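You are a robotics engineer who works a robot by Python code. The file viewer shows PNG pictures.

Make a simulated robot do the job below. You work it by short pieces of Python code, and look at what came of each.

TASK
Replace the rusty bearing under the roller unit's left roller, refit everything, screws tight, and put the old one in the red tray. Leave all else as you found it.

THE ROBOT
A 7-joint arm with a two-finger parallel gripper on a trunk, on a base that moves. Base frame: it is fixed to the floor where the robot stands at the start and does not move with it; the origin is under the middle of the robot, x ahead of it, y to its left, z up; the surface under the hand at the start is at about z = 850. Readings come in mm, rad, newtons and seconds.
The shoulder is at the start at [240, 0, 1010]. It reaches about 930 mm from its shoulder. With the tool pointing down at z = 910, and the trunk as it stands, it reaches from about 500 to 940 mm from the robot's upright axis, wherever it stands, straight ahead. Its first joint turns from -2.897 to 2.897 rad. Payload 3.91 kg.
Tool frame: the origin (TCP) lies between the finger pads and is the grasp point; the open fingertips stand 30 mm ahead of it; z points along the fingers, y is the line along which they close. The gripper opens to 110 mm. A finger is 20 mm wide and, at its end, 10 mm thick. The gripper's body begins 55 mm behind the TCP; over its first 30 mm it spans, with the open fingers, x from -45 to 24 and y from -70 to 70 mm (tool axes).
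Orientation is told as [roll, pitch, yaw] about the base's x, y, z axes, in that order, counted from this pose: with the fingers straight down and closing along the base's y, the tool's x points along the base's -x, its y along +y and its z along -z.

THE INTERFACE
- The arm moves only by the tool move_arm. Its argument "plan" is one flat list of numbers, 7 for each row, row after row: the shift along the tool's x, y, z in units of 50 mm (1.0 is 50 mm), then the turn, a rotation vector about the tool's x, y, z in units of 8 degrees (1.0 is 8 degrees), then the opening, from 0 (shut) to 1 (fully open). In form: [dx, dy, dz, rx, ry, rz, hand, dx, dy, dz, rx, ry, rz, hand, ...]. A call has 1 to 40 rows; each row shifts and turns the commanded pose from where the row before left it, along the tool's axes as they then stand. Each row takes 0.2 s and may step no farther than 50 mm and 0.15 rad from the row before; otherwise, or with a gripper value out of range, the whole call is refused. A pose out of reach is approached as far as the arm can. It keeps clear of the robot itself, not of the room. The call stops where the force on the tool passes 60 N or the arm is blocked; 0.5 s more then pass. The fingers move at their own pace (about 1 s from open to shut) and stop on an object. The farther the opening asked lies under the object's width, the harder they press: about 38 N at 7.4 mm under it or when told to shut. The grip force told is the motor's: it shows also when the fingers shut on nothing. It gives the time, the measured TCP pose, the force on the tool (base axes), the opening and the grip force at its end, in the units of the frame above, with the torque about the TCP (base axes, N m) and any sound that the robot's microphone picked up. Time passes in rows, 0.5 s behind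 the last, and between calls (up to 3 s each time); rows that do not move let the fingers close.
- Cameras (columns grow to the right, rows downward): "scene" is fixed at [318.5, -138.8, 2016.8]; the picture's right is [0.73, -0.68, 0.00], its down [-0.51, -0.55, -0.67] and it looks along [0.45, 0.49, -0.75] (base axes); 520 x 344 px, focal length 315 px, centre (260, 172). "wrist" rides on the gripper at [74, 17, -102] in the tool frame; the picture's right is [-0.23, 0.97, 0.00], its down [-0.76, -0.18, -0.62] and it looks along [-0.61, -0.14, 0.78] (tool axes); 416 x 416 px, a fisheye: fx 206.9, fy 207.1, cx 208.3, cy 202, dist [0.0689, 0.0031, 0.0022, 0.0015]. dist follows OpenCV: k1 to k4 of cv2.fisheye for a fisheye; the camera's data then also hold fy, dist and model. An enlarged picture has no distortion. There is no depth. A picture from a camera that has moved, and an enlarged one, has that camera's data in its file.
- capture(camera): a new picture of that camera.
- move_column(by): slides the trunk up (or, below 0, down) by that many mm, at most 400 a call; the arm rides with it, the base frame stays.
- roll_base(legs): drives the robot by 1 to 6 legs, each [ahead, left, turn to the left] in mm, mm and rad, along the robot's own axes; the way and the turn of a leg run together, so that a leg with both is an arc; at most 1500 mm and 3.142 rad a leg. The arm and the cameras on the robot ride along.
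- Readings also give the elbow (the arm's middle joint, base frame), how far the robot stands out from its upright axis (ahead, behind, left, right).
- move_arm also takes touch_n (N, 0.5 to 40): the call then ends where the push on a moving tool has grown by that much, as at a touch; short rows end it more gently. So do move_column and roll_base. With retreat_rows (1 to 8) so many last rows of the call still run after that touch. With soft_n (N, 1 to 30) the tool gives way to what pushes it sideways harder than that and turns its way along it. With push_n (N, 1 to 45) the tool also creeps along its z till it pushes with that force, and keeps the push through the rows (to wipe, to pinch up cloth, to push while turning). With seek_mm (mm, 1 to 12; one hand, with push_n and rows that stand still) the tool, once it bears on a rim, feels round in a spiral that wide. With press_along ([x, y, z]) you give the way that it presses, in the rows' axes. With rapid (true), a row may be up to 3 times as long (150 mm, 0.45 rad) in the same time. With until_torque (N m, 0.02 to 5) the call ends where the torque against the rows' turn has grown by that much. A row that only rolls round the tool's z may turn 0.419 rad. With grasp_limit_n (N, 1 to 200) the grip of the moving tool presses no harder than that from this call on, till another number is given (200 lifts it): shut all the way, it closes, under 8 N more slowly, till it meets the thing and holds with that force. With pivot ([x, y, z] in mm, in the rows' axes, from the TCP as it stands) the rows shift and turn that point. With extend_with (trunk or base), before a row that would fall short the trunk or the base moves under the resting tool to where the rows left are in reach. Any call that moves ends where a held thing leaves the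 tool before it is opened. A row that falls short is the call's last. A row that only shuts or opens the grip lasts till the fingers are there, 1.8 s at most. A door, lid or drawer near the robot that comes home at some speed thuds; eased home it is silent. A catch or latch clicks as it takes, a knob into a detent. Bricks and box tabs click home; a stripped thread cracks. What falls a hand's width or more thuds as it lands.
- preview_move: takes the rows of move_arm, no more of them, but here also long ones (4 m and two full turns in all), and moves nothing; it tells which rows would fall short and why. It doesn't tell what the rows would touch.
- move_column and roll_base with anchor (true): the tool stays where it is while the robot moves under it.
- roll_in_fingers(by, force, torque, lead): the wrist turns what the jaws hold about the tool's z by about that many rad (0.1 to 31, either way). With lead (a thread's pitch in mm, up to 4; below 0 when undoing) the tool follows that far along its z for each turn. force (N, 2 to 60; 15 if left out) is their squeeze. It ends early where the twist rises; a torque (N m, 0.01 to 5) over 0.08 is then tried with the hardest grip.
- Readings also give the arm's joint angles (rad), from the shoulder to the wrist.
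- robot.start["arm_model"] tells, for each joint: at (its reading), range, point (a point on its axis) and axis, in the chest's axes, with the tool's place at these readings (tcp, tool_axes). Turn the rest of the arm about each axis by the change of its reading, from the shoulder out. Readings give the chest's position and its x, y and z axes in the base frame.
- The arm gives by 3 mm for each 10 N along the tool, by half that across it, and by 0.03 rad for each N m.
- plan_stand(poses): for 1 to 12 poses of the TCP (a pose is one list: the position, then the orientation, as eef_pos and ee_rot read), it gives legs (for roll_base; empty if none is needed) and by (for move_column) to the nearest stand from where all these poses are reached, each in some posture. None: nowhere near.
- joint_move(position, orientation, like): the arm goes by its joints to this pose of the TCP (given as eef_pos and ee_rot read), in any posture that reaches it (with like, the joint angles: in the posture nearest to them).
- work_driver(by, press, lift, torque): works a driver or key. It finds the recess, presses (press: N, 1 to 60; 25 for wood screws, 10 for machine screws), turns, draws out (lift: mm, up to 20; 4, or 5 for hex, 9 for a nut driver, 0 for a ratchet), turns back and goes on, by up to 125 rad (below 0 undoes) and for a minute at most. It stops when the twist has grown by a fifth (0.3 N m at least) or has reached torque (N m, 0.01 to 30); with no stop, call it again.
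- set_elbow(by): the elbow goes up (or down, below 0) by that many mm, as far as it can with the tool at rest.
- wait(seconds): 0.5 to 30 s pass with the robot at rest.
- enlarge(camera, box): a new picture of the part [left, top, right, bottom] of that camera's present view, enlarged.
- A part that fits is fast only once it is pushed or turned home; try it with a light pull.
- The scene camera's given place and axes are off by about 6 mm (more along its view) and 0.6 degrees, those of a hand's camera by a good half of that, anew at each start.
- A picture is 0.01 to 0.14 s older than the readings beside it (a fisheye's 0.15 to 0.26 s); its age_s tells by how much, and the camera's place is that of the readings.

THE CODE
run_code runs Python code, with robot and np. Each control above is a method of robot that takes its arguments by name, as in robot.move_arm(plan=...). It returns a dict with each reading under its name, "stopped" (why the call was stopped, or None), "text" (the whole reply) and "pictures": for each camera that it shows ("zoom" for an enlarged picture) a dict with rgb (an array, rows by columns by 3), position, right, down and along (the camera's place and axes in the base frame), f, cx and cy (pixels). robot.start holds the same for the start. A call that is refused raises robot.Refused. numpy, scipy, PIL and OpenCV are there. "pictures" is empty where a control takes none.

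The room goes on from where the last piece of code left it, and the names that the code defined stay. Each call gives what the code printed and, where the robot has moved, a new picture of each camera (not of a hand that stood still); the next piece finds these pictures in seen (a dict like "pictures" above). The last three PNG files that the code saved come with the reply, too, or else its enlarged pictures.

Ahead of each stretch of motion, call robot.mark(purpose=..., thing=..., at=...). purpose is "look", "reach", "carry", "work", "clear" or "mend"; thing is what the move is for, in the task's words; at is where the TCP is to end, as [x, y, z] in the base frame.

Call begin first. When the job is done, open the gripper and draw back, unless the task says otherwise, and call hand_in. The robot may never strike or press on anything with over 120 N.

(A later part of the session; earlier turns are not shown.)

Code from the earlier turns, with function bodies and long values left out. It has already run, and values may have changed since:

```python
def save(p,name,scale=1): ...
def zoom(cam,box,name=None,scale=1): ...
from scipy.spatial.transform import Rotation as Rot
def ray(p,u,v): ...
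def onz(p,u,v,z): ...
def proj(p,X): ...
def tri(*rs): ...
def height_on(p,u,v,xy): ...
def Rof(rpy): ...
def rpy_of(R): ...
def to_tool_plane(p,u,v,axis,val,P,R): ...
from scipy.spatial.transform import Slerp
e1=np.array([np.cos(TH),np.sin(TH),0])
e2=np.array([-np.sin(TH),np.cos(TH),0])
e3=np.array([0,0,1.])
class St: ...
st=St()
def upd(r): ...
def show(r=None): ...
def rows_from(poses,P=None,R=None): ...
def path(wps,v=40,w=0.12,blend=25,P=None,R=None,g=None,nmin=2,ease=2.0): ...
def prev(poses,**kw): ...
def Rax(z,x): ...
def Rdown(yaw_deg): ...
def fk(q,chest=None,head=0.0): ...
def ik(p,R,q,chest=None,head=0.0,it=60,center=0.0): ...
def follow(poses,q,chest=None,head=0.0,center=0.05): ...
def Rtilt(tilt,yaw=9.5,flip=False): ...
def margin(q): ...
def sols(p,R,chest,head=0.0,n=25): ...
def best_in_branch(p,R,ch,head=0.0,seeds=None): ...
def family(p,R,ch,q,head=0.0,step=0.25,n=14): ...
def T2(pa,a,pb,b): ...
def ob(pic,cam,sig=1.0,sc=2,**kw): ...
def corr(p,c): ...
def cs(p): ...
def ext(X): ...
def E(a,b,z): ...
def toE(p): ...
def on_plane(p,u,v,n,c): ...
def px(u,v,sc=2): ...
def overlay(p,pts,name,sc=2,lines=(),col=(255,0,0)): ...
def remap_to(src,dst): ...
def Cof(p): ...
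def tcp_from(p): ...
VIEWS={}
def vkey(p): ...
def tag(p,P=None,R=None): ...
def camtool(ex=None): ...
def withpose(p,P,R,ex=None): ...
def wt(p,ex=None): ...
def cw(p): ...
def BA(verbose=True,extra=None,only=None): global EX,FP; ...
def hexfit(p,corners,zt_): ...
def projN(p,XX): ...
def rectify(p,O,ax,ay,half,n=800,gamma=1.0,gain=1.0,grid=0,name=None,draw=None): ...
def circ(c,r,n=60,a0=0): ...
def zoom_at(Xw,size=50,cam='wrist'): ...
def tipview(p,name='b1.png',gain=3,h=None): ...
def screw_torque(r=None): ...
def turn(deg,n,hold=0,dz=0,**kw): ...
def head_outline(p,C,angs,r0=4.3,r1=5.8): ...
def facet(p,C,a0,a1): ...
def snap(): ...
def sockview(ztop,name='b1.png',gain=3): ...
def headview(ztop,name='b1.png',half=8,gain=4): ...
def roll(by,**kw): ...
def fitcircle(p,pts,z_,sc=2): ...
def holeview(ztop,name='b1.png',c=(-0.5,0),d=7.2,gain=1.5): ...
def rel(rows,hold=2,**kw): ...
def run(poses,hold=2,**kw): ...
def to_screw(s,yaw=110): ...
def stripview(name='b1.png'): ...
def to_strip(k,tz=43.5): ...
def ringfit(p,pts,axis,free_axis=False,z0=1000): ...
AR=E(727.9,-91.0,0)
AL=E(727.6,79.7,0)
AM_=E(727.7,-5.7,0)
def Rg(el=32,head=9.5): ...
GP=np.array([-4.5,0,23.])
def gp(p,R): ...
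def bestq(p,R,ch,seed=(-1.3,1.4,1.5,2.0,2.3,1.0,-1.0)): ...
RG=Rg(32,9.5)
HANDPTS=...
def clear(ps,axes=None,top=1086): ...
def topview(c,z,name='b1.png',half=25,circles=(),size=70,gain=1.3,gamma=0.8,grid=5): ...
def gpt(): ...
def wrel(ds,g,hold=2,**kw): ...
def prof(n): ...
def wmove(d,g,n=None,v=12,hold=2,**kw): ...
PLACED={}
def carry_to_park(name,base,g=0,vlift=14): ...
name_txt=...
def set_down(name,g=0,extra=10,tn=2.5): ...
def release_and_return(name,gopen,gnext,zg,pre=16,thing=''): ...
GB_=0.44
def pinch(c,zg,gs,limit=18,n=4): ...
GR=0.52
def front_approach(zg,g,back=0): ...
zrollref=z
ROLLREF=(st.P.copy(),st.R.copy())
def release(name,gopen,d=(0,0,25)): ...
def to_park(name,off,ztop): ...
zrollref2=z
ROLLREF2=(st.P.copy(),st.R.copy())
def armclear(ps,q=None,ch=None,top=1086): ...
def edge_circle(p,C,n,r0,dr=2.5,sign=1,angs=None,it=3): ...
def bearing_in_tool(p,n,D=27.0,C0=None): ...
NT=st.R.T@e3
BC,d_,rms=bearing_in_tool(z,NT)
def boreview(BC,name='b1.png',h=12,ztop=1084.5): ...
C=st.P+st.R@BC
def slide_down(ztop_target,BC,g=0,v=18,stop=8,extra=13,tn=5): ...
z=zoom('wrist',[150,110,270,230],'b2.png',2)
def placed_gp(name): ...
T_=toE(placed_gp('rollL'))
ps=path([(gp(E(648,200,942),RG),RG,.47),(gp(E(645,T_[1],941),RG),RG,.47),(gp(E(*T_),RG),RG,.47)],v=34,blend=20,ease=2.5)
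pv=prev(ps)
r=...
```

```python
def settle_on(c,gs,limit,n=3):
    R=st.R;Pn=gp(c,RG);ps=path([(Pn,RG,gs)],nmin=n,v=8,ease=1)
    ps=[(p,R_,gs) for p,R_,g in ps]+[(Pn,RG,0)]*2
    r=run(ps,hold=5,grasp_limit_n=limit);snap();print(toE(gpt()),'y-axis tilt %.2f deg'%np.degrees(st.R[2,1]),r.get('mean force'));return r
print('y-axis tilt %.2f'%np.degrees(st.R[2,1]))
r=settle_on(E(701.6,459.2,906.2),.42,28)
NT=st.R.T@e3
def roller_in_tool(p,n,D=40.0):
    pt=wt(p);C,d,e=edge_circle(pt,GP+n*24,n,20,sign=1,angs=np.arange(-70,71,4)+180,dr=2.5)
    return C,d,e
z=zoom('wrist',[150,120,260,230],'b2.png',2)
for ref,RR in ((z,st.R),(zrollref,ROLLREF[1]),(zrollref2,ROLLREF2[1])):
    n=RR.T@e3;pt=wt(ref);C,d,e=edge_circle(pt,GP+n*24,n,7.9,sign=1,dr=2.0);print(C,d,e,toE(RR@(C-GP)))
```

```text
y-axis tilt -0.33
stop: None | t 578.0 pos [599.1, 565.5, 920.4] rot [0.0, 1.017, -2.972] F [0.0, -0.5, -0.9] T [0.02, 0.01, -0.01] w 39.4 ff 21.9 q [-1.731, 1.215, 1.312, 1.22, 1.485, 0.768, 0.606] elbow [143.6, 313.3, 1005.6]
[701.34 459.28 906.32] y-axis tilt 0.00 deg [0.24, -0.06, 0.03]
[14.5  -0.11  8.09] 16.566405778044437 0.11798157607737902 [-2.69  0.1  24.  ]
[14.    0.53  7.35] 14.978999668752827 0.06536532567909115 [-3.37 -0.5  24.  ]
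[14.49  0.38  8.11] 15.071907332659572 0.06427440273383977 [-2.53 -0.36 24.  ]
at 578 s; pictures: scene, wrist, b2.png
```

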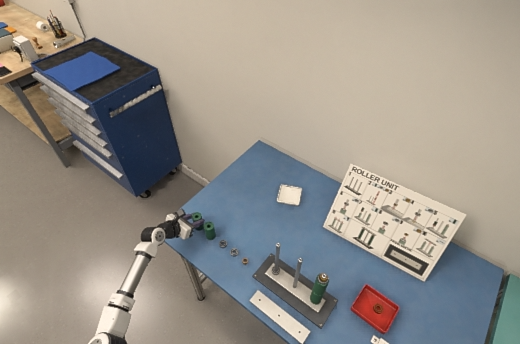

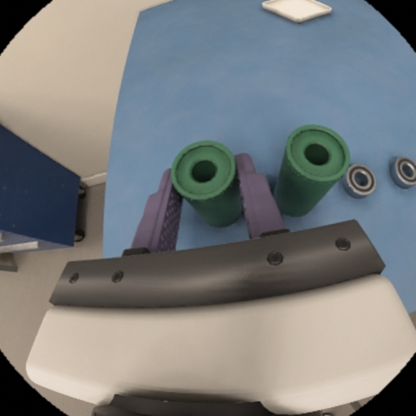

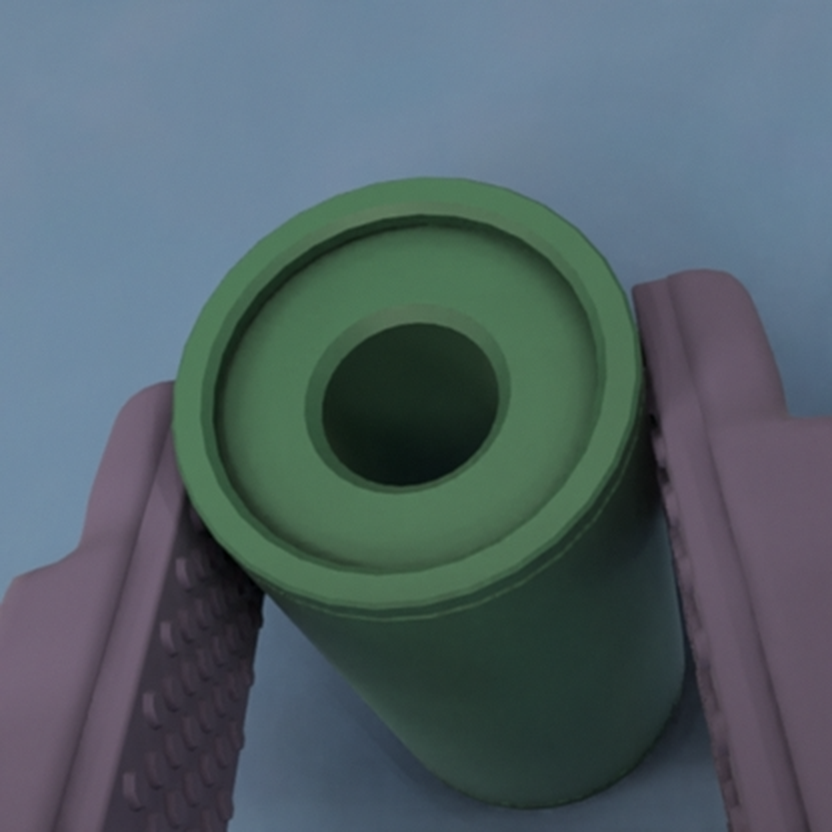

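```python
def rim_in_tool(p,n,pts,h=24.0):
    pt=wt(p);a=np.cross([0,1,0],n);a/=np.linalg.norm(a);b=np.cross(n,a)
    Q=np.array([on_plane(pt,*px(*uv),n,GP@n+h) for uv in pts]);q=np.c_[Q@a,Q@b];s=np.linalg.lstsq(np.c_[2*q,np.ones(len(q))],(q**2).sum(1),rcond=None)[0]
    return a*s[0]+b*s[1]+n*(GP@n+h),2*np.sqrt(s[2]+s[:2]@s[:2])
h=930-gpt()[2]
RC,d_=rim_in_tool(z,NT,[(173,415),(215,285),(310,205),(430,177),(560,215),(642,350),(600,485),(500,570),(380,608),(250,560)],h);print(h,RC,d_,toE(st.R@(RC-GP)))
n2=ROLLREF2[1].T@e3
RC2,d2=rim_in_tool(zrollref2,n2,[(182,365),(213,265),(285,207),(370,192),(470,235),(517,335),(490,430),(420,483),(335,502),(235,468)],24);print(RC2,d2,toE(ROLLREF2[0]+ROLLREF2[1]@RC2))
SH=E(727.1,79.6,0)
robot.mark(purpose='carry',thing='lower roller onto the left shaft',at=[float(x) for x in gp(SH+e3*948,RG)])
R=st.R.copy();Rh=RG
def tcp_for(C_tool,world,R=RG): return world-R@C_tool
end=tcp_for(RC,SH+e3*(1084.5+80+5))
ps=[(st.P+e3*3,R,0),(st.P+e3*12,R,0)]+path([(st.P+e3*140,RG,0),(end+e2*170+e3*12,RG,0),(end+e3*12,RG,0),(end,RG,0)],P=st.P+e3*12,R=R,v=36,blend=50,ease=2)
print([np.round(toE(p+R_@RC)-[0,0,80])[1:].tolist() for p,R_,g in ps]);pv=prev(ps)
```

```text
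23.680282821450646 [15.24 -0.05  9.9 ] 39.82424319967178 [-0.76  0.05 23.68]
[15.55 -0.09  9.8 ] 40.60237547174271 [ 726.75   80.37 1175.2 ]
[[459.0, 853.0], [459.0, 862.0], [459.0, 871.0], [459.0, 893.0], [459.0, 929.0], [457.0, 963.0], [444.0, 990.0], [419.0, 1011.0], [388.0, 1028.0], [357.0, 1044.0], [326.0, 1061.0], [295.0, 1077.0], [263.0, 1091.0], [230.0, 1099.0], [195.0, 1102.0], [160.0, 1102.0], [121.0, 1101.0], [86.0, 1099.0], [80.0, 1096.0], [80.0, 1090.0]]
every row is in reach
at 578 s; pictures: scene, wrist
```

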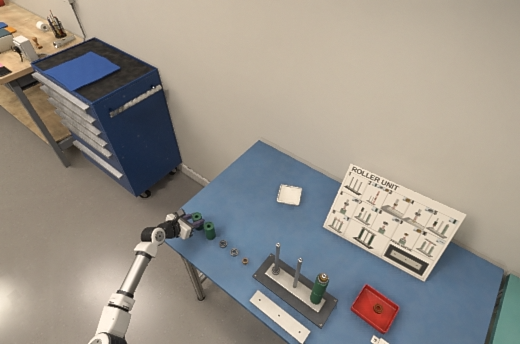

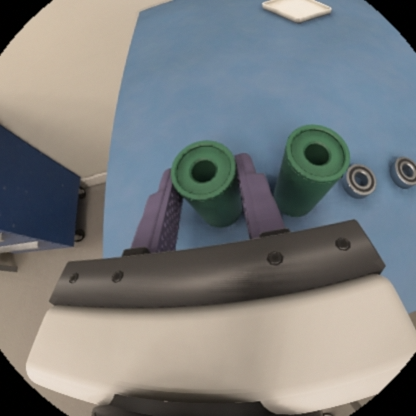

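```python
r=run(ps);snap();print(toE(st.P+st.R@RC),'axis',toE(st.R@NT)*1000)
def shaft_tops():
    out=[]
    for A,nm in ((AM_,'b1.png'),(AR,'b3.png')):
        p=zoom_at(A+e3*1084.5,45);pw=cw(p)
        C,d,e=edge_circle(pw,A+e3*1084.0,e3,2.9,dr=1.6,sign=1);out.append(C);print(toE(C),round(d,2),round(e,2))
        rectify(pw,C,-e2,e1,10,n=400,gain=1.3,grid=2,name=nm,draw=[circ((0,0),d/2),circ((0,0),7)])
    return out
m_,r_=shaft_tops();print('left by extrapolation',toE(2*m_-r_),'by middle',toE(m_+e2*85.4))
z=zoom('wrist',[140,110,290,260],'b2.png',2)
```

```text
stop: None | t 582.7 pos [686.6, 197.1, 1160.4] rot [0.012, 1.008, -2.968] F [0.2, -0.5, -1.4] T [-0.03, 0.01, 0.0] w 39.4 ff 22.6 q [-1.58, 1.766, 1.276, 2.061, 1.969, 0.983, -0.874] elbow [195.3, 325.8, 1205.2]
[ 726.13   81.12 1169.59] axis [  8.83   6.68 999.94]
[ 726.65   -6.56 1084.  ] 7.88 0.26
[ 726.59  -92.39 1084.  ] 8.09 0.22
left by extrapolation [ 726.72   79.26 1084.  ] by middle [ 726.65   78.84 1084.  ]
at 583 s; pictures: scene, wrist, b1.png, b3.png, b2.png
```

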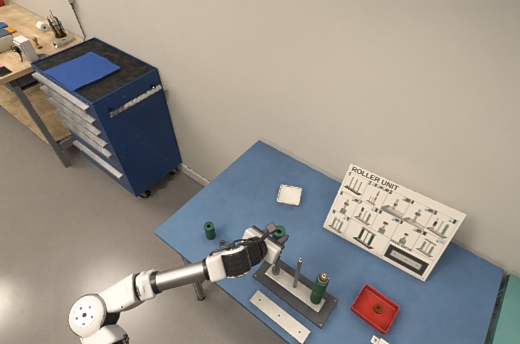

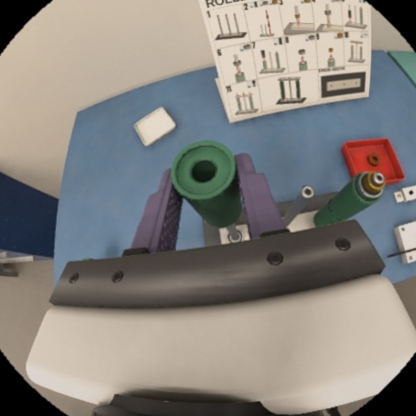

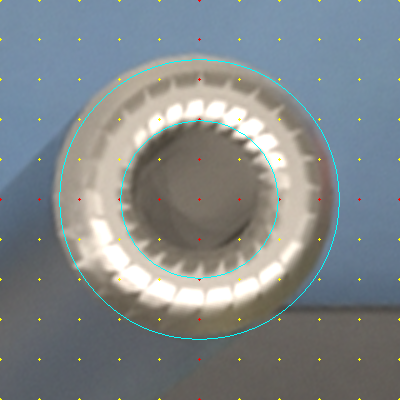

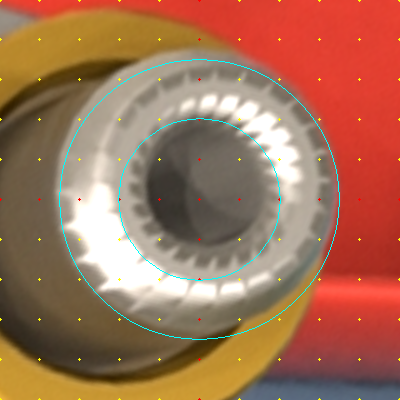

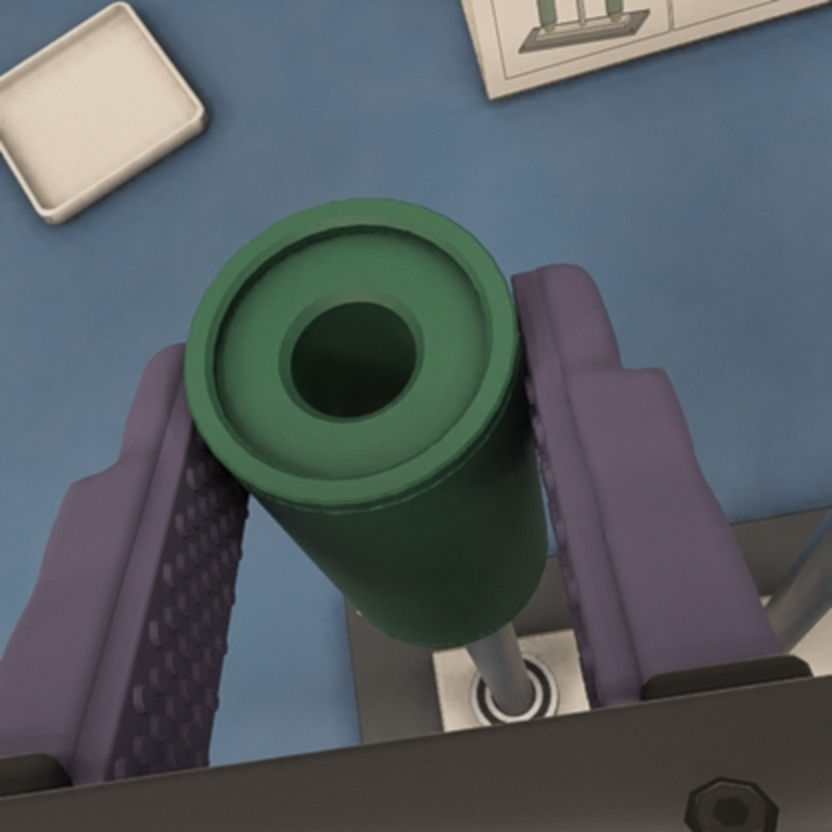

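```python
def upright(R,n):
    v=R@n;ax=np.cross(v,e3);return Rot.from_rotvec(ax/np.linalg.norm(ax)*np.arcsin(np.linalg.norm(ax))).as_matrix()@R
Ru=upright(st.R,NT);S_=E(727.0,79.2,0)
P1=tcp_for(RC,S_+e3*(1087.5+80),Ru)
ps=[(st.P+(P1-st.P)*0.55,Slerp([0,1],Rot.from_matrix([st.R,Ru]))([0.6]).as_matrix()[0],0),(P1,Ru,0)]+[(P1-e3*3*k,Ru,0) for k in range(1,10)]
r=run(ps,touch_n=7);snap();print(toE(st.P+st.R@RC),'axis',toE(st.R@NT)*1000,r.get('mean force'))
z=zoom('wrist',[140,110,290,260],'b2.png',2)
```

```text
stop: None | t 585.5 pos [687.1, 194.5, 1133.7] rot [-0.005, 1.02, -2.984] F [-0.8, 0.6, -0.9] T [0.04, 0.06, 0.02] w 39.4 ff 21.9 q [-1.581, 1.738, 1.333, 2.098, 2.059, 0.958, -0.923] elbow [198.8, 326.4, 1192.2]
[ 726.18   79.23 1141.83] axis [ -1.05  -3.39 999.99] [-0.54, 0.16, 0.17]
at 586 s; pictures: scene, wrist, b2.png
```

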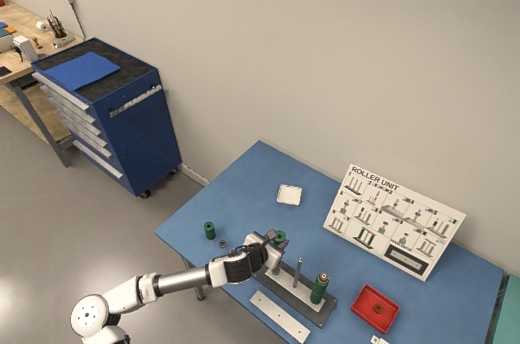

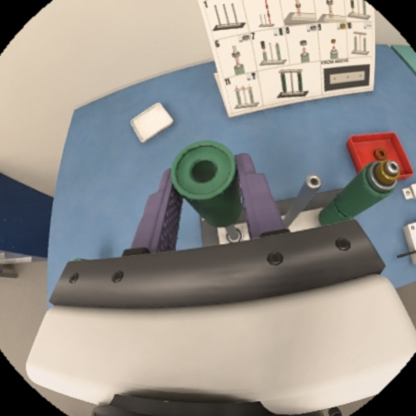

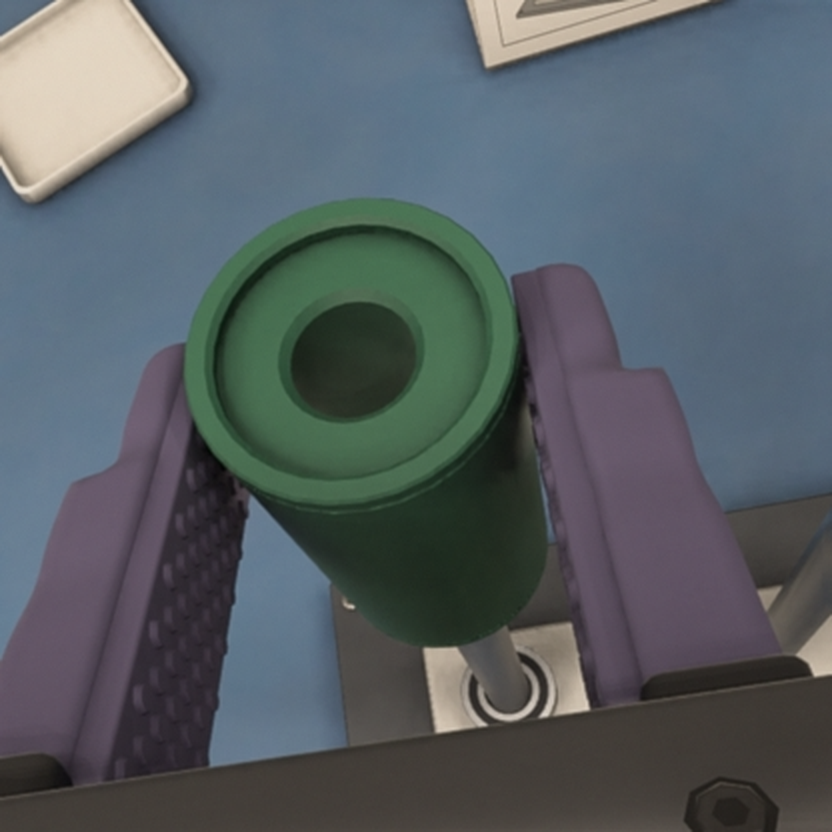

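```python
import inspect
print(toE(st.P), st.g, RC, NT, GP)
```

```text
[ 709.75   79.26 1134.06] 0 [15.24 -0.05  9.9 ] [ 0.85  0.   -0.53] [-4.5  0.  23. ]
at 586 s; pictures: none, as the robot has not moved
```

```python
C=st.P+st.R@RC
robot.mark(purpose='carry',thing='lower roller',at=[float(x) for x in st.P+e3*(972.7-C[2])])
r=slide_down(972.7,RC)
print(r['text'])
```

```text
every row is in reach
stop: None | t 588.2 pos [688.1, 194.4, 971.3] rot [-0.003, 1.018, -2.981] F [-0.2, 0.7, -2.3] T [0.0, 0.05, 0.0] w 39.4 ff 22.4 q [-1.59, 1.463, 1.63, 2.149, 2.512, 0.888, -1.028] elbow [193.4, 330.1, 1078.6]
stop: stopped in row 6: the force on the tool changed by as much as was asked; the commanded pose now lies on the row's line, as far along as the tool got | t 589.9 pos [687.6, 194.3, 964.5] rot [-0.004, 1.021, -2.98] F [0.8, -0.3, -0.8] T [0.04, 0.02, 0.01] w 39.4 ff 22.5 q [-1.59, 1.445, 1.641, 2.145, 2.531, 0.887, -1.026] elbow [189.6, 327.3, 1074.4]
top at [727.02  79.04 973.61] None
t: 589.9
eef_pos: [687.6, 194.3, 964.5]
ee_rot: [-0.004, 1.021, -2.98]
force: [0.8, -0.3, -0.8]
wrist_torque: [0.04, 0.02, 0.01]
width: 39.4
finger_force: 22.5
joint angles: [-1.59, 1.445, 1.641, 2.145, 2.531, 0.887, -1.026]
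elbow: [189.6, 327.3, 1074.4]
joints allow a turn about the tool's z of: [1.571, -2.967]
trunk travel left (down, up): [-637.0, 46.0]
robot x, y, heading: [-74.5, -27.5, -0.002]
stands out: [799.0, 340.0, 427.0, 340.0]
chest position: [63.0, -27.8, 1121.5]
chest axes: [[1.0, -0.003, 0.0], [0.003, 1.0, 0.0], [0.0, 0.0, 1.0]]
stopped in row 6: the force on the tool changed by as much as was asked; the commanded pose now lies on the row's line, as far along as the tool got
at 590 s; pictures: scene, wrist
```

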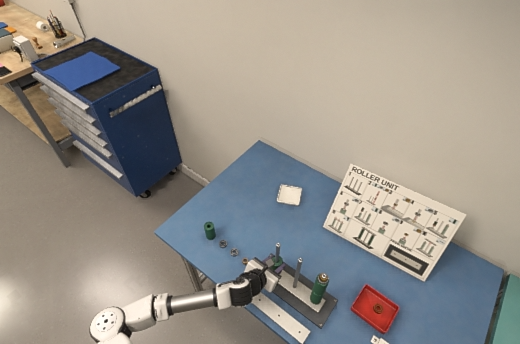

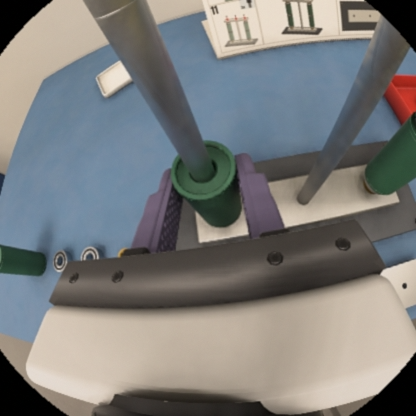

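```python
p=zoom('scene',[235,230,345,325],'b1.png')
p=zoom('wrist',[150,120,270,250],'b2.png')
for k,v in PLACED.items(): print(k,toE(v[0]),toE(placed_gp(k)),np.round(Rot.from_matrix(RG.T@v[1]).as_rotvec(degrees=True),1))
print(name_txt)
print(toE(gpt()))
```

```text
spacer [681.89 204.52 875.91] [699.   204.48 859.89] [-0.1 -0.   0.2]
topb [682.4  262.44 878.48] [699.52 262.47 862.47] [ 0.1 -0.   0. ]
rollU [682.2  388.92 921.89] [699.28 388.88 905.84] [-0.1 -0.1 -0. ]
midb [684.13 322.06 878.19] [701.29 322.1  862.23] [ 0.1  0.1 -0.1]
rollL [683.1  460.28 922.17] [700.22 460.23 906.16] [-0.1 -0.   0. ]
{'spacer': 'top spacer', 'topb': 'top bearing', 'midb': 'middle bearing', 'rollU': 'upper roller', 'rollL': 'lower roller', 'rusty': 'rusty bearing', 'new': 'new bearing'}
[727.85  79.05 949.94]
at 590 s; pictures: b1.png, b2.png
```

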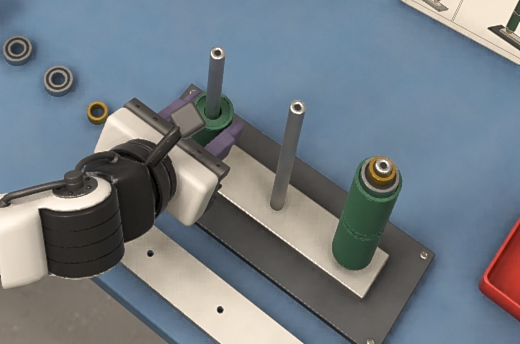

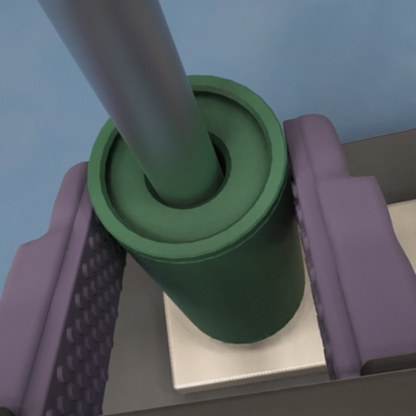

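```python
P0=st.P.copy();R0=st.R.copy()
cm=placed_gp('midb')
Ph=gp(cm+E(-4,0,22),RG)
ps=[(P0,R0,GR)]*3
a=path([(P0+E(-48,0,32),R0,GR),(P0+E(-62,120,25),RG,.45),(Ph+E(-25,-5,40),RG,.39),(Ph,RG,.39)],g=GR,v=36,blend=30,ease=2)
print(len(a),clear(a),armclear(a)[0]);pv=prev(ps+a)
for p,R,g in a: print(np.round(toE(p+R@GP),0),round(g,2))
```

```text
12 [19, 21, 22, 21, 44, 75, 106, 138, 167, 174, 171, 170] [81, 101, 122, 135, 154, 177, 199, 224, 249, 256, 253, 252]
every row is in reach
[720.  79. 955.] 0.52
[700.  79. 968.] 0.52
[680.  94. 980.] 0.51
[674. 129. 979.] 0.49
[670. 166. 977.] 0.47
[667. 202. 971.] 0.45
[668. 237. 959.] 0.43
[670. 271. 944.] 0.41
[673. 305. 927.] 0.4
[683. 319. 907.] 0.39
[693. 321. 891.] 0.39
[697. 322. 884.] 0.39
at 590 s; pictures: scene, wrist
```

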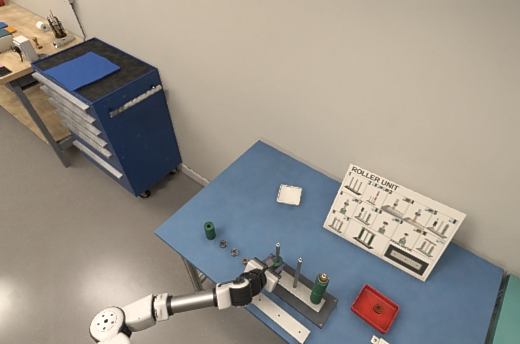

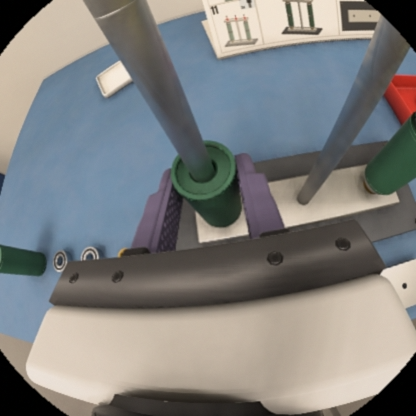

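```python
robot.mark(purpose='clear',thing='lower roller',at=[float(x) for x in P0+E(-48,0,32)])
r=run(ps+a[:3],hold=0)
if not r['stopped']:
    robot.mark(purpose='reach',thing='middle bearing',at=[float(x) for x in Ph])
    a2=path([(P0+E(-62,120,25),RG,.45),(Ph+E(-25,-5,40),RG,.39),(Ph,RG,.39)],g=.51,v=36,blend=30,ease=2)
    r=run(a2,hold=2);snap()
    topview(cm,862,circles=(32,14))
    p=zoom('scene',[235,230,345,325],'b2.png')
```

```text
stop: None | t 592.3 pos [638.3, 200.8, 994.8] rot [-0.004, 1.021, -2.98] F [0.2, 0.1, -0.1] T [0.01, 0.02, -0.02] w 56.3 ff 0.0 q [-1.731, 1.508, 1.599, 2.279, 2.442, 0.887, -1.007] elbow [138.4, 331.9, 1096.8]
stop: None | t 596.5 pos [646.5, 127.5, 1000.5] rot [0.386, 0.186, -0.767] F [-0.8, -0.3, 0.5] T [0.02, 0.04, -0.01] w 52.2 ff 0.0 q [-1.108, 1.464, 1.326, 1.937, 2.004, 2.007, -3.009] elbow [356.9, 276.2, 1091.1]
at 596 s; pictures: scene, wrist, b1.png, b2.png
```

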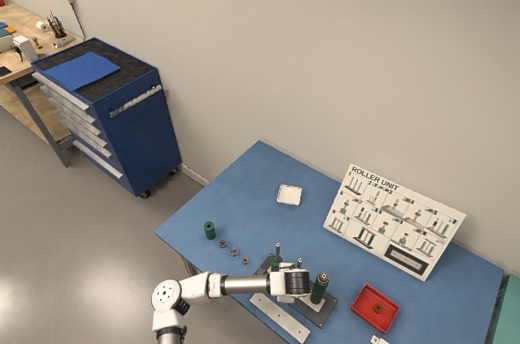

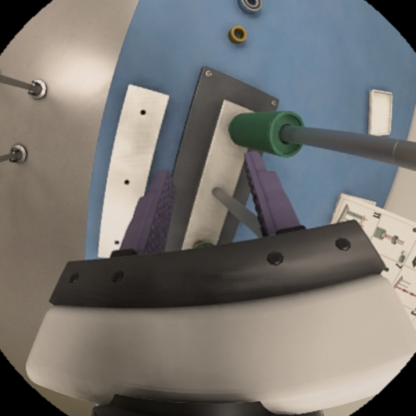

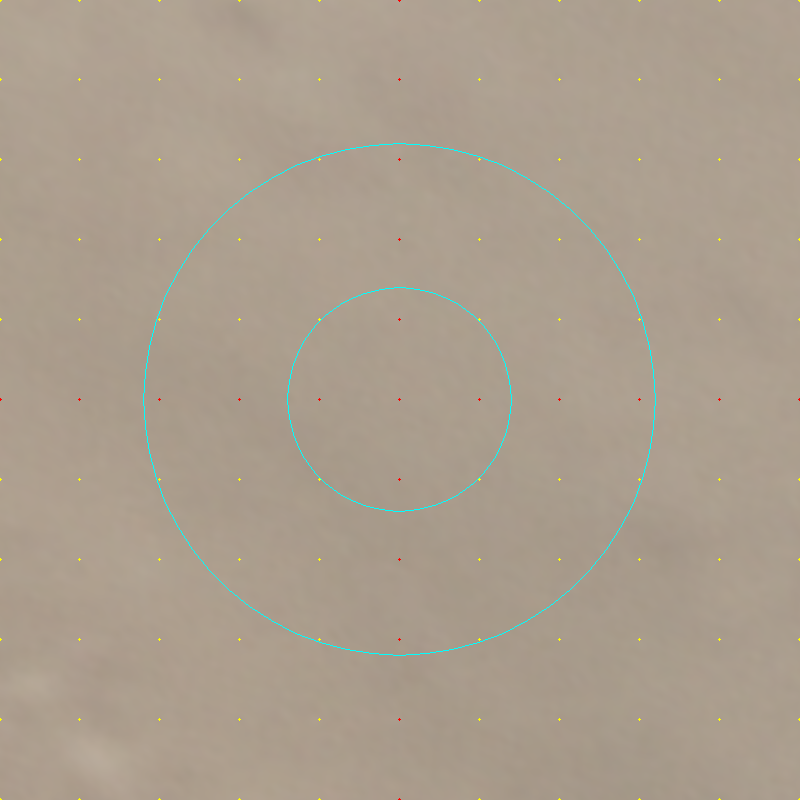

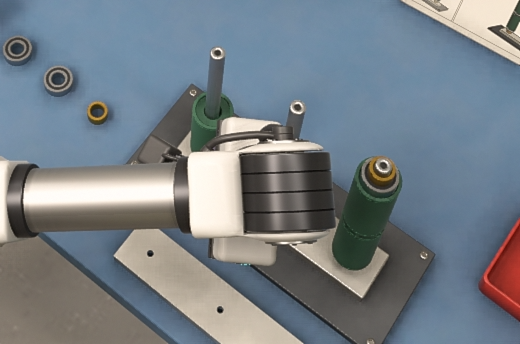

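```python
print(r['text'])
for p_,R_,g_ in a2: print(np.round(toE(p_),0),np.round(Rot.from_matrix(RG.T@R_).as_rotvec(degrees=True),1),round(g_,2))
print(toE(st.P),st.R,RG)
```

```text
t: 596.5
eef_pos: [646.5, 127.5, 1000.5]
ee_rot: [0.386, 0.186, -0.767]
force: [-0.8, -0.3, 0.5]
wrist_torque: [0.02, 0.04, -0.01]
width: 52.2
finger_force: 0.0
joint angles: [-1.108, 1.464, 1.326, 1.937, 2.004, 2.007, -3.009]
elbow: [356.9, 276.2, 1091.1]
out of reach, approached as far as the arm can: row 19 (row 19: joint 6, 7 at its end (1 is at the shoulder); short by 4.0 mm and 0.087 rad)
joints allow a turn about the tool's z of: [6.109, 0.0]
trunk travel left (down, up): [-637.0, 46.0]
robot x, y, heading: [-74.5, -27.5, -0.002]
stands out: [772.0, 340.0, 380.0, 340.0]
chest position: [63.4, -28.7, 1123.8]
chest axes: [[1.0, -0.0029, -0.0005], [0.0029, 1.0, -0.0002], [0.0005, 0.0002, 1.0]]
[663.  94. 995.] [-82.3   6.9 148.8] 0.51
[662.  97. 995.] [-80.2   6.7 145. ] 0.51
[662. 101. 994.] [-76.8   6.4 138.9] 0.51
[661. 105. 994.] [-73.5   6.2 132.8] 0.5
[660. 109. 994.] [-70.1   5.9 126.7] 0.5
[660. 114. 994.] [-66.7   5.6 120.6] 0.5
[659. 118. 994.] [-63.4   5.3 114.5] 0.5
[659. 122. 994.] [-60.    5.  108.4] 0.49
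[658. 127. 994.] [-56.6   4.7 102.3] 0.49
[658. 131. 993.] [-53.2   4.5  96.2] 0.49
[657. 135. 993.] [-49.9   4.2  90.1] 0.49
[656. 140. 993.] [-46.5   3.9  84. ] 0.48
[656. 144. 993.] [-43.1   3.6  77.9] 0.48
[655. 148. 993.] [-39.7   3.3  71.8] 0.48
[655. 153. 993.] [-36.4   3.1  65.7] 0.48
[654. 157. 992.] [-33.    2.8  59.6] 0.47
[654. 161. 992.] [-29.6   2.5  53.5] 0.47
[653. 166. 992.] [-26.2   2.2  47.4] 0.47
[652. 170. 992.] [-22.9   1.9  41.3] 0.47
[652. 178. 991.] [-19.5   1.6  35.2] 0.46
[651. 185. 991.] [-16.1   1.4  29.1] 0.46
[650. 193. 989.] [-12.7   1.1  23. ] 0.46
[650. 200. 988.] [-9.4  0.8 16.9] 0.46
[650. 208. 986.] [-6.   0.5 10.8] 0.45
[650. 215. 983.] [-2.6  0.2  4.7] 0.45
[650. 222. 981.] [-0. -0. -0.] 0.45
[651. 240. 973.] [-0. -0. -0.] 0.43
[653. 273. 959.] [-0. -0. -0.] 0.41
[656. 306. 943.] [-0. -0. -0.] 0.4
[666. 319. 922.] [-0. -0. -0.] 0.39
[676. 321. 906.] [-0. -0. -0.] 0.39
[680. 322. 900.] [-0. -0. -0.] 0.39
[ 658.97   19.81 1001.  ] [[ 0.32  0.62  0.72]
 [ 0.56 -0.74  0.38]
 [ 0.77  0.27 -0.58]] [[ 0.52  0.17  0.84]
 [ 0.09 -0.99  0.14]
 [ 0.85 -0.   -0.53]]
at 596 s; pictures: none, as the robot has not moved
```

```python
Rbad=R0.copy();R0=np.diag([-1.,1.,-1.])
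import types,builtins
# globals used by helpers
used={}
for nm,f in list(globals().items()):
    if isinstance(f,types.FunctionType) and f.__globals__ is globals():
        def names(c):
            s=set(c.co_names)
            for k_ in c.co_consts:
                if isinstance(k_,types.CodeType): s|=names(k_)
            return s
        for x in names(f.__code__):
            if x in globals() and not callable(globals()[x]) and not isinstance(globals()[x],types.ModuleType): used.setdefault(x,[]).append(nm)
print({k_:v_[:3] for k_,v_ in used.items()})
upd(r);VIEWS.pop(vkey(st.W),None);snap()
print(toE(st.P),'\n',np.round(np.c_[toE(st.R[:,0]),toE(st.R[:,1]),toE(st.R[:,2])],2))
# replay
Ps=np.array([638.3,200.8,994.8]);Rs=Rof([-0.004,1.021,-2.98]);Rw=Rot.from_euler('xyz',[-0.004,1.021,-2.98]).as_matrix()@Rbad
rows=np.array(rows_from(a2,Ps,Rw)).reshape(-1,7);act=[];Pq,Rq=Ps.copy(),Rs.copy()
for w_ in rows:
    Pq=Pq+Rq@(w_[:3]*50);Rq=Rq@Rot.from_rotvec(np.radians(w_[3:6]*8)).as_matrix();act.append((Pq.copy(),Rq.copy(),w_[6]))
print([tuple(np.round(toE(x[0])).astype(int)) for x in act[:20]])
print(clear(act[:20]))
print(len(HANDPTS),HANDPTS.min(0),HANDPTS.max(0))
```

```text
{'robot': ['zoom', 'run', 'prev'], 'R0': ['Rof', 'rpy_of'], 'st': ['upd', 'show', 'rows_from'], 'R': ['upd', 'rows_from', 'path'], 'P': ['upd', 'rows_from', 'path'], 'r': ['upd', 'show', 'fk'], 'g': ['path', 'run', 'rel'], 'AM': ['fk'], 'AX': ['fk'], 'PT': ['fk'], 'q0': ['fk'], 'QR': ['ik', 'follow', 'margin'], 'r_': ['ik', 'BA', 'ringfit'], 'e3': ['Rtilt', 'E', 'hexfit'], 'rng': ['sols'], 'OBS': ['ob', 'BA'], 'VIEWS': ['cw', 'BA', 'tag'], 'CAL': ['cs', 'BA'], 'FOBS': ['BA'], 'x': ['BA', 'ringfit', 'edge_circle'], 'EX': ['BA', 'camtool'], 'FP': ['BA'], 'e2': ['E', 'toE', 'head_outline'], 'e1': ['E',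 'toE', 'head_outline'], 'CT': ['tcp_from', 'camtool'], 'CP': ['tcp_from', 'camtool'], 'S0': ['zoom_at'], 'TIP': ['tipview', 'sockview'], 'PIV': ['screw_torque', 'turn'], 'FT': ['to_screw'], 'G': ['to_screw'], 'GP': ['gp', 'gpt', 'bearing_in_tool'], 'AL': ['clear', 'armclear'], 'HANDPTS': ['clear'], 'AM_': ['clear', 'armclear', 'shaft_tops'], 'AR': ['clear', 'armclear', 'shaft_tops'], 'PARK': ['carry_to_park', 'to_park'], 'name_txt': ['carry_to_park', 'release_and_return', 'release'], 'RG': ['carry_to_park', 'release_and_return', 'front_approach'], 'PLACED': ['set_down', 'placed_gp'], 'AX0': ['release_and_return', 'front_approach']}
[ 658.97   19.81 1001.  ] 
 [[-0.59  0.79  0.2 ]
 [ 0.79  0.5   0.36]
 [ 0.19  0.37 -0.91]]
[(np.int64(663), np.int64(92), np.int64(995)), (np.int64(662), np.int64(89), np.int64(995)), (np.int64(662), np.int64(85), np.int64(996)), (np.int64(662), np.int64(80), np.int64(996)), (np.int64(662), np.int64(76), np.int64(996)), (np.int64(661), np.int64(72), np.int64(997)), (np.int64(661), np.int64(67), np.int64(997)), (np.int64(661), np.int64(63), np.int64(998)), (np.int64(661), np.int64(59), np.int64(998)), (np.int64(660), np.int64(54), np.int64(998)), (np.int64(660), np.int64(50), np.int64(999)), (np.int64(660), np.int64(46), np.int64(999)), (np.int64(660), np.int64(41), np.int64(1000)), (np.int64(659), np.int64(37), np.int64(1000)), (np.int64(659), np.int64(33), np.int64(1000)), (np.int64(659), np.int64(28), np.int64(1001)), (np.int64(658), np.int64(24), np.int64(1001)), (np.int64(658), np.int64(20), np.int64(1002)), (np.int64(658), np.int64(15), np.int64(1002)), (np.int64(658), np.int64(7), np.int64(1003))]
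[22, 21, 19, 17, 16, 14, 12, 11, 10, 9, 8, 8, 9, 10, 2, 0, 0, 0, 0, 0]
34 [ -45  -70 -122] [94 70 30]
at 596 s; pictures: none, as the robot has not moved
```

```python
p_=zoom('scene',[262,238,332,300],'b1.png')
p_=zoom('wrist',[120,100,416,300],'b2.png')
def boxpts(lo,hi,n=7):
    import itertools
    return np.array(list(itertools.product(*[np.linspace(l,h,n) for l,h in zip(lo,hi)])))
BODY=boxpts((-45,-70,-85),(24,70,-55),15)
def gap(Pq,Rq,pts):
    Q=Pq+pts@Rq.T;o=[]
    for A,rr in ((AL,7),(AM_,7),(AR,20)):
        dh=np.linalg.norm(Q[:,:2]-A[:2],axis=1);dd=np.hypot(np.maximum(dh-rr,0),np.maximum(Q[:,2]-1084.5,0));i=dd.argmin();o.append((round(float(dd[i]),1),tuple(int(u) for u in pts[i])))
    return o
for x_ in act[:19]+[(st.P,st.R,0)]: print(gap(x_[0],x_[1],BODY))
print(HANDPTS)
```

```text
[(92.0, (24, 10, -55)), (94.2, (24, 70, -55)), (128.9, (24, 70, -55))]
[(91.1, (24, 20, -55)), (89.0, (24, 70, -55)), (123.7, (24, 70, -55))]
[(89.6, (24, 20, -55)), (80.9, (24, 70, -55)), (116.3, (24, 70, -55))]
[(87.8, (24, 30, -55)), (73.3, (24, 70, -55)), (109.9, (24, 70, -55))]
[(85.9, (24, 40, -55)), (66.1, (24, 70, -55)), (103.8, (0, 70, -55))]
[(83.5, (24, 40, -55)), (59.4, (24, 70, -55)), (94.8, (-35, 70, -55))]
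[(80.7, (24, 50, -55)), (53.5, (24, 70, -55)), (83.9, (-45, 70, -55))]
[(77.4, (24, 60, -55)), (48.5, (24, 70, -55)), (73.5, (-45, 70, -55))]
[(73.4, (24, 70, -55)), (44.2, (19, 70, -55)), (64.2, (-45, 70, -55))]
[(68.6, (24, 70, -55)), (39.5, (4, 70, -55)), (56.4, (-45, 70, -55))]
[(63.7, (24, 70, -55)), (34.4, (-5, 70, -55)), (50.3, (-45, 70, -55))]
[(59.0, (24, 70, -55)), (28.9, (-10, 70, -55)), (45.7, (-45, 70, -70))]
[(54.5, (24, 70, -55)), (23.1, (-20, 70, -55)), (41.2, (-45, 70, -85))]
[(50.3, (24, 70, -55)), (17.2, (-25, 70, -55)), (38.8, (-45, 70, -85))]
[(46.7, (24, 70, -55)), (11.3, (-30, 70, -55)), (39.3, (-45, 70, -85))]
[(43.8, (24, 70, -55)), (5.2, (-35, 70, -55)), (42.9, (-45, 70, -85))]
[(42.1, (24, 70, -55)), (0.0, (-45, 70, -55)), (46.4, (-45, 50, -85))]
[(41.6, (24, 70, -55)), (0.0, (-45, 70, -72)), (48.3, (-45, 40, -85))]
[(42.2, (14, 70, -55)), (0.0, (-45, 60, -61)), (48.0, (-45, 20, -85))]
[(39.7, (24, 70, -55)), (0.0, (-45, 60, -57)), (49.5, (-45, 30, -85))]
[[ -45  -70  -55]
 [ -45  -70  -85]
 [ -45  -70 -120]
 [ -45    0  -55]
 [ -45    0  -85]
 [ -45    0 -120]
 [ -45   70  -55]
 [ -45   70  -85]
 [ -45   70 -120]
 [  24  -70  -55]
 [  24  -70  -85]
 [  24  -70 -120]
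 [  24    0  -55]
 [  24    0  -85]
 [  24    0 -120]
 [  24   70  -55]
 [  24   70  -85]
 [  24   70 -120]
 [ -10  -40   30]
 [ -10  -40    0]
 [ -10   40   30]
 [ -10   40    0]
 [  10  -40   30]
 [  10  -40    0]
 [  10   40   30]
 [  10   40    0]
 [  54   -3 -122]
 [  54   -3  -82]
 [  54   37 -122]
 [  54   37  -82]
 [  94   -3 -122]
 [  94   -3  -82]
 [  94   37 -122]
 [  94   37  -82]]
at 596 s; pictures: b1.png, b2.png
```

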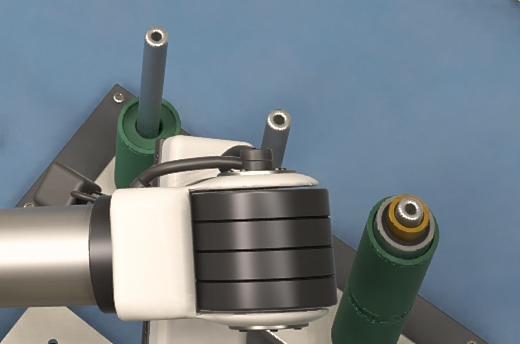

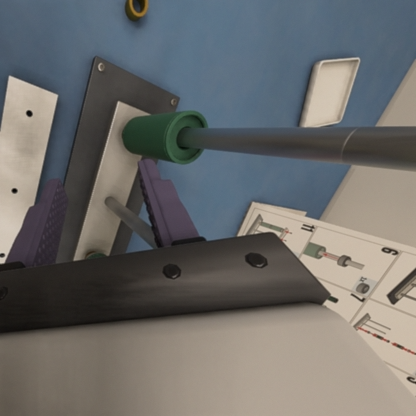

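```python
sl_=Slerp([0,1],Rot.from_matrix([st.R,RG]));Rm=lambda s:sl_([s]).as_matrix()[0]
print(np.degrees(np.linalg.norm(Rot.from_matrix(st.R.T@RG).as_rotvec())))
out1=path([(st.P+E(-26,8,0),Rm(.10),.47)],g=.475,v=7,ease=1)
for x_ in out1: print(np.round(toE(x_[0])),gap(x_[0],x_[1],BODY)[1])
pv=prev(out1)
Pa,Ra,_=out1[-1]
out2=path([(E(620,110,1005),Rm(.55),.45),(E(635,230,985),RG,.42),(Ph+E(-25,-5,40),RG,.39),(Ph,RG,.39)],P=Pa,R=Ra,g=.47,v=36,w=.13,blend=30,ease=2)
print(len(out2),clear(out2),armclear(out1+out2)[0]);pv=prev(out1+out2)
```

```text
119.88715183677391
[ 657.   21. 1001.] (0.0, (-45, 70, -72))
[ 651.   22. 1001.] (1.2, (-45, 70, -55))
[ 645.   24. 1001.] (8.2, (-45, 70, -55))
[ 639.   26. 1001.] (15.7, (-45, 70, -55))
[ 635.   27. 1001.] (21.8, (-45, 70, -55))
[ 633.   28. 1001.] (24.2, (-45, 70, -55))
every row is in reach
21 [12, 17, 25, 32, 32, 34, 36, 40, 45, 50, 57, 66, 76, 88, 104, 121, 144, 170, 174, 171, 170] [69, 77, 84, 91, 97, 99, 101, 105, 113, 121, 130, 136, 139, 143, 147, 152, 158, 166, 175, 187, 202, 215, 232, 251, 256, 253, 252]
every row is in reach
at 596 s; pictures: scene, wrist
```

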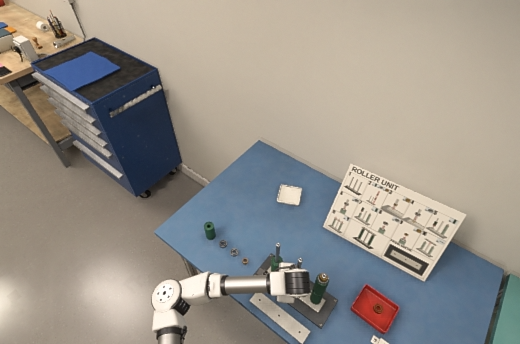

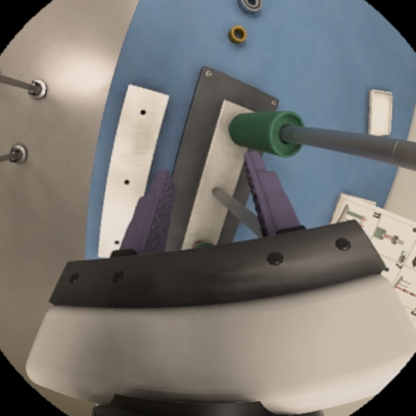

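```python
robot.mark(purpose='mend',thing='hand clear of the shafts',at=[float(x) for x in Pa])
r=run(out1,hold=0,touch_n=6)
print(toE(st.P),np.degrees(np.linalg.norm(Rot.from_matrix(st.R.T@Ra).as_rotvec())))
ok=(not r['stopped']) and np.linalg.norm(st.P-Pa)<8 and np.degrees(np.linalg.norm(Rot.from_matrix(st.R.T@Ra).as_rotvec()))<7
if ok:
    out2=path([(E(620,110,1005),Rm(.55),.45),(E(635,230,985),RG,.42),(Ph+E(-25,-5,40),RG,.39),(Ph+E(-6,0,10),RG,.39)],g=.47,v=36,w=.13,blend=30,ease=2)
    print(clear(out2));pv=prev(out2)
    if 'every row' in pv['text'] and min(clear(out2))>5:
        robot.mark(purpose='reach',thing='middle bearing',at=[float(x) for x in out2[-1][0]])
        r=run(out2,hold=2);snap();print(toE(gpt()))
        topview(cm,862,circles=(32,14))
        p_=zoom('scene',[235,230,345,325],'b2.png')
```

```text
stop: None | t 598.3 pos [622.5, 132.2, 1001.2] rot [0.452, 0.27, -0.934] F [-0.3, -0.5, 0.6] T [-0.04, 0.03, 0.02] w 52.2 ff 0.1 q [-1.213, 1.665, 1.468, 2.086, 1.92, 1.829, -2.953] elbow [321.7, 295.8, 1158.3]
[ 635.78   27.64 1001.2 ] 0.21672458368879696
[10, 15, 23, 31, 31, 33, 36, 39, 44, 49, 56, 64, 74, 85, 100, 117, 137, 165, 175, 174, 173]
every row is in reach
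stop: None | t 603.0 pos [607.9, 428.0, 909.9] rot [0.003, 1.005, -2.979] F [0.9, 0.6, 0.2] T [-0.01, 0.0, 0.01] w 42.6 ff 0.1 q [-1.742, 1.838, 2.098, 1.735, 2.26, 0.028, -0.918] elbow [133.0, 324.1, 1201.7]
[687.32 322.01 894.35]
at 603 s; pictures: scene, wrist, b1.png, b2.png
```

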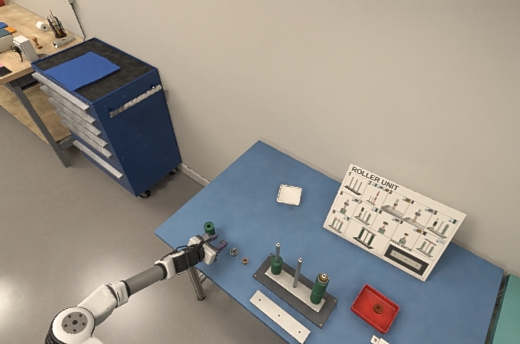

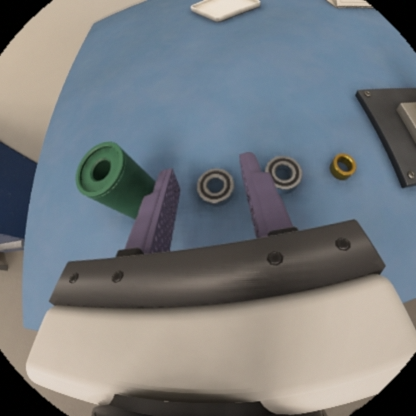

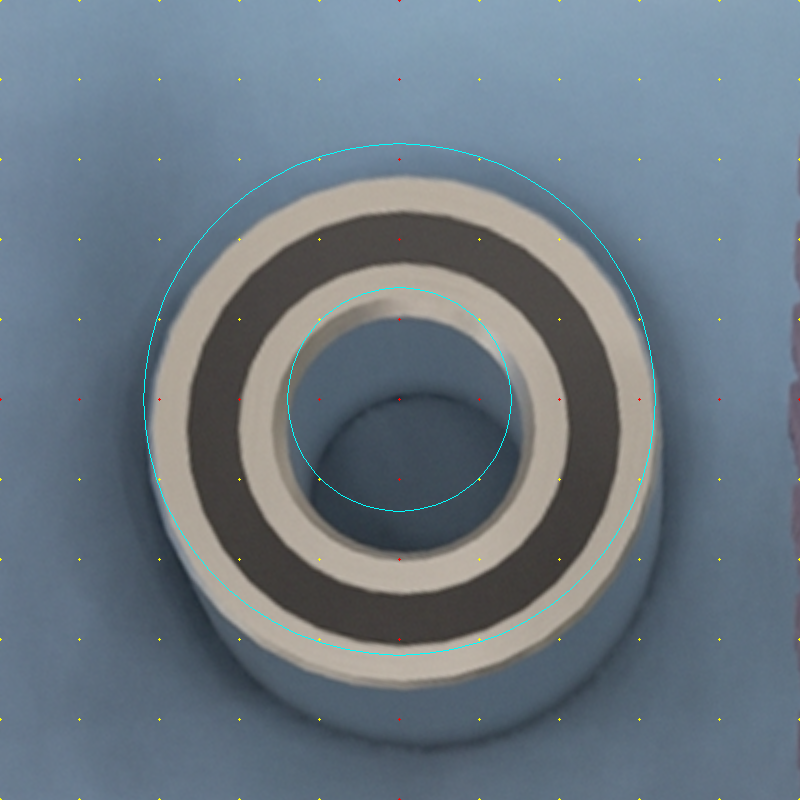

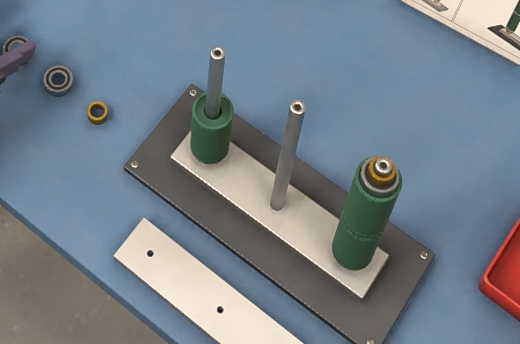

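```python
cm2=cm+E(-2.8,-0.3,0)
tg=gp(np.array([cm2[0],cm2[1],863.0]),RG)
ps=path([(tg,RG,.39)],v=10,ease=1.5);pv=prev(ps)
robot.mark(purpose='reach',thing='middle bearing',at=[float(x) for x in tg])
r=run(ps,hold=2);snap();print(toE(gpt()),np.round(Rot.from_matrix(RG.T@st.R).as_rotvec(degrees=True),2))
topview(cm2,862,circles=(32,14),half=30)
```

```text
every row is in reach
stop: None | t 604.7 pos [620.3, 430.5, 878.0] rot [-0.007, 1.014, -2.978] F [0.4, 0.5, 0.0] T [-0.03, 0.0, 0.02] w 42.6 ff 0.1 q [-1.73, 1.717, 2.07, 1.682, 2.3, 0.077, -0.862] elbow [137.8, 332.4, 1161.1]
[699.96 323.32 862.53] [ 0.38 -0.    0.07]
at 605 s; pictures: scene, wrist, b1.png
```

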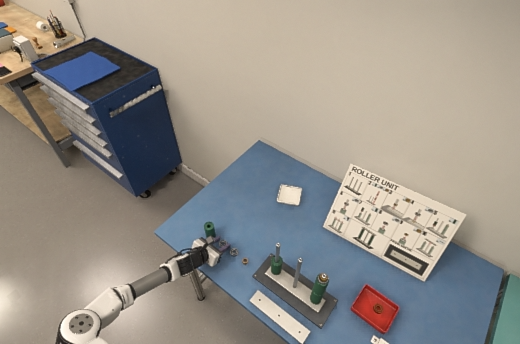

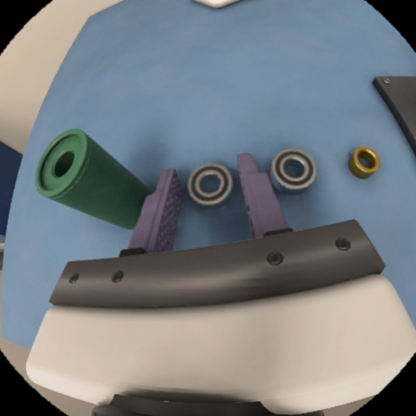

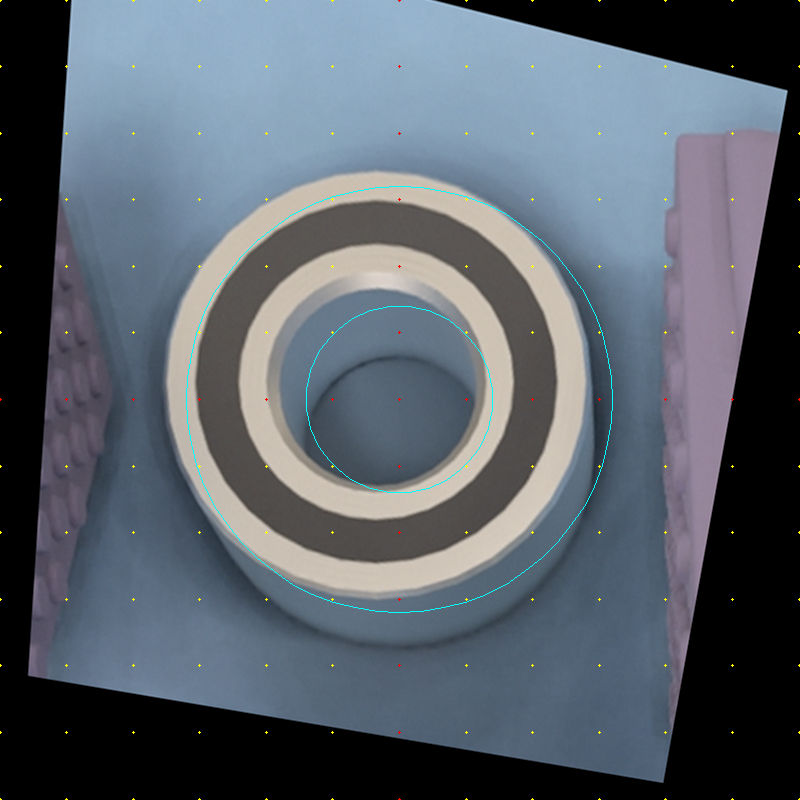

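```python
r=rel([(0,0,0,0,0,0,0)]*2,hold=4,grasp_limit_n=22);snap();print(toE(gpt()),r.get('mean force'))
NT=st.R.T@e3
pz=zoom('wrist',[150,110,270,230],'b1.png');BC,d_,e_=bearing_in_tool(pz,NT);print(BC,d_,e_,NT,toE(st.P+st.R@BC))
```

```text
stop: None | t 607.1 pos [620.1, 430.8, 878.1] rot [-0.002, 1.017, -2.971] F [-0.4, 0.6, 1.4] T [-0.04, 0.0, 0.01] w 31.0 ff 22.5 q [-1.731, 1.716, 2.07, 1.682, 2.297, 0.072, -0.862] elbow [137.8, 332.4, 1161.1]
[699.45 322.57 862.64] [-0.24, 0.07, -0.04]
[-4.81 -0.12 23.16] 26.93 0.05 [ 0.85 -0.   -0.53] [699.42 322.69 862.29]
at 607 s; pictures: scene, wrist, b1.png
```

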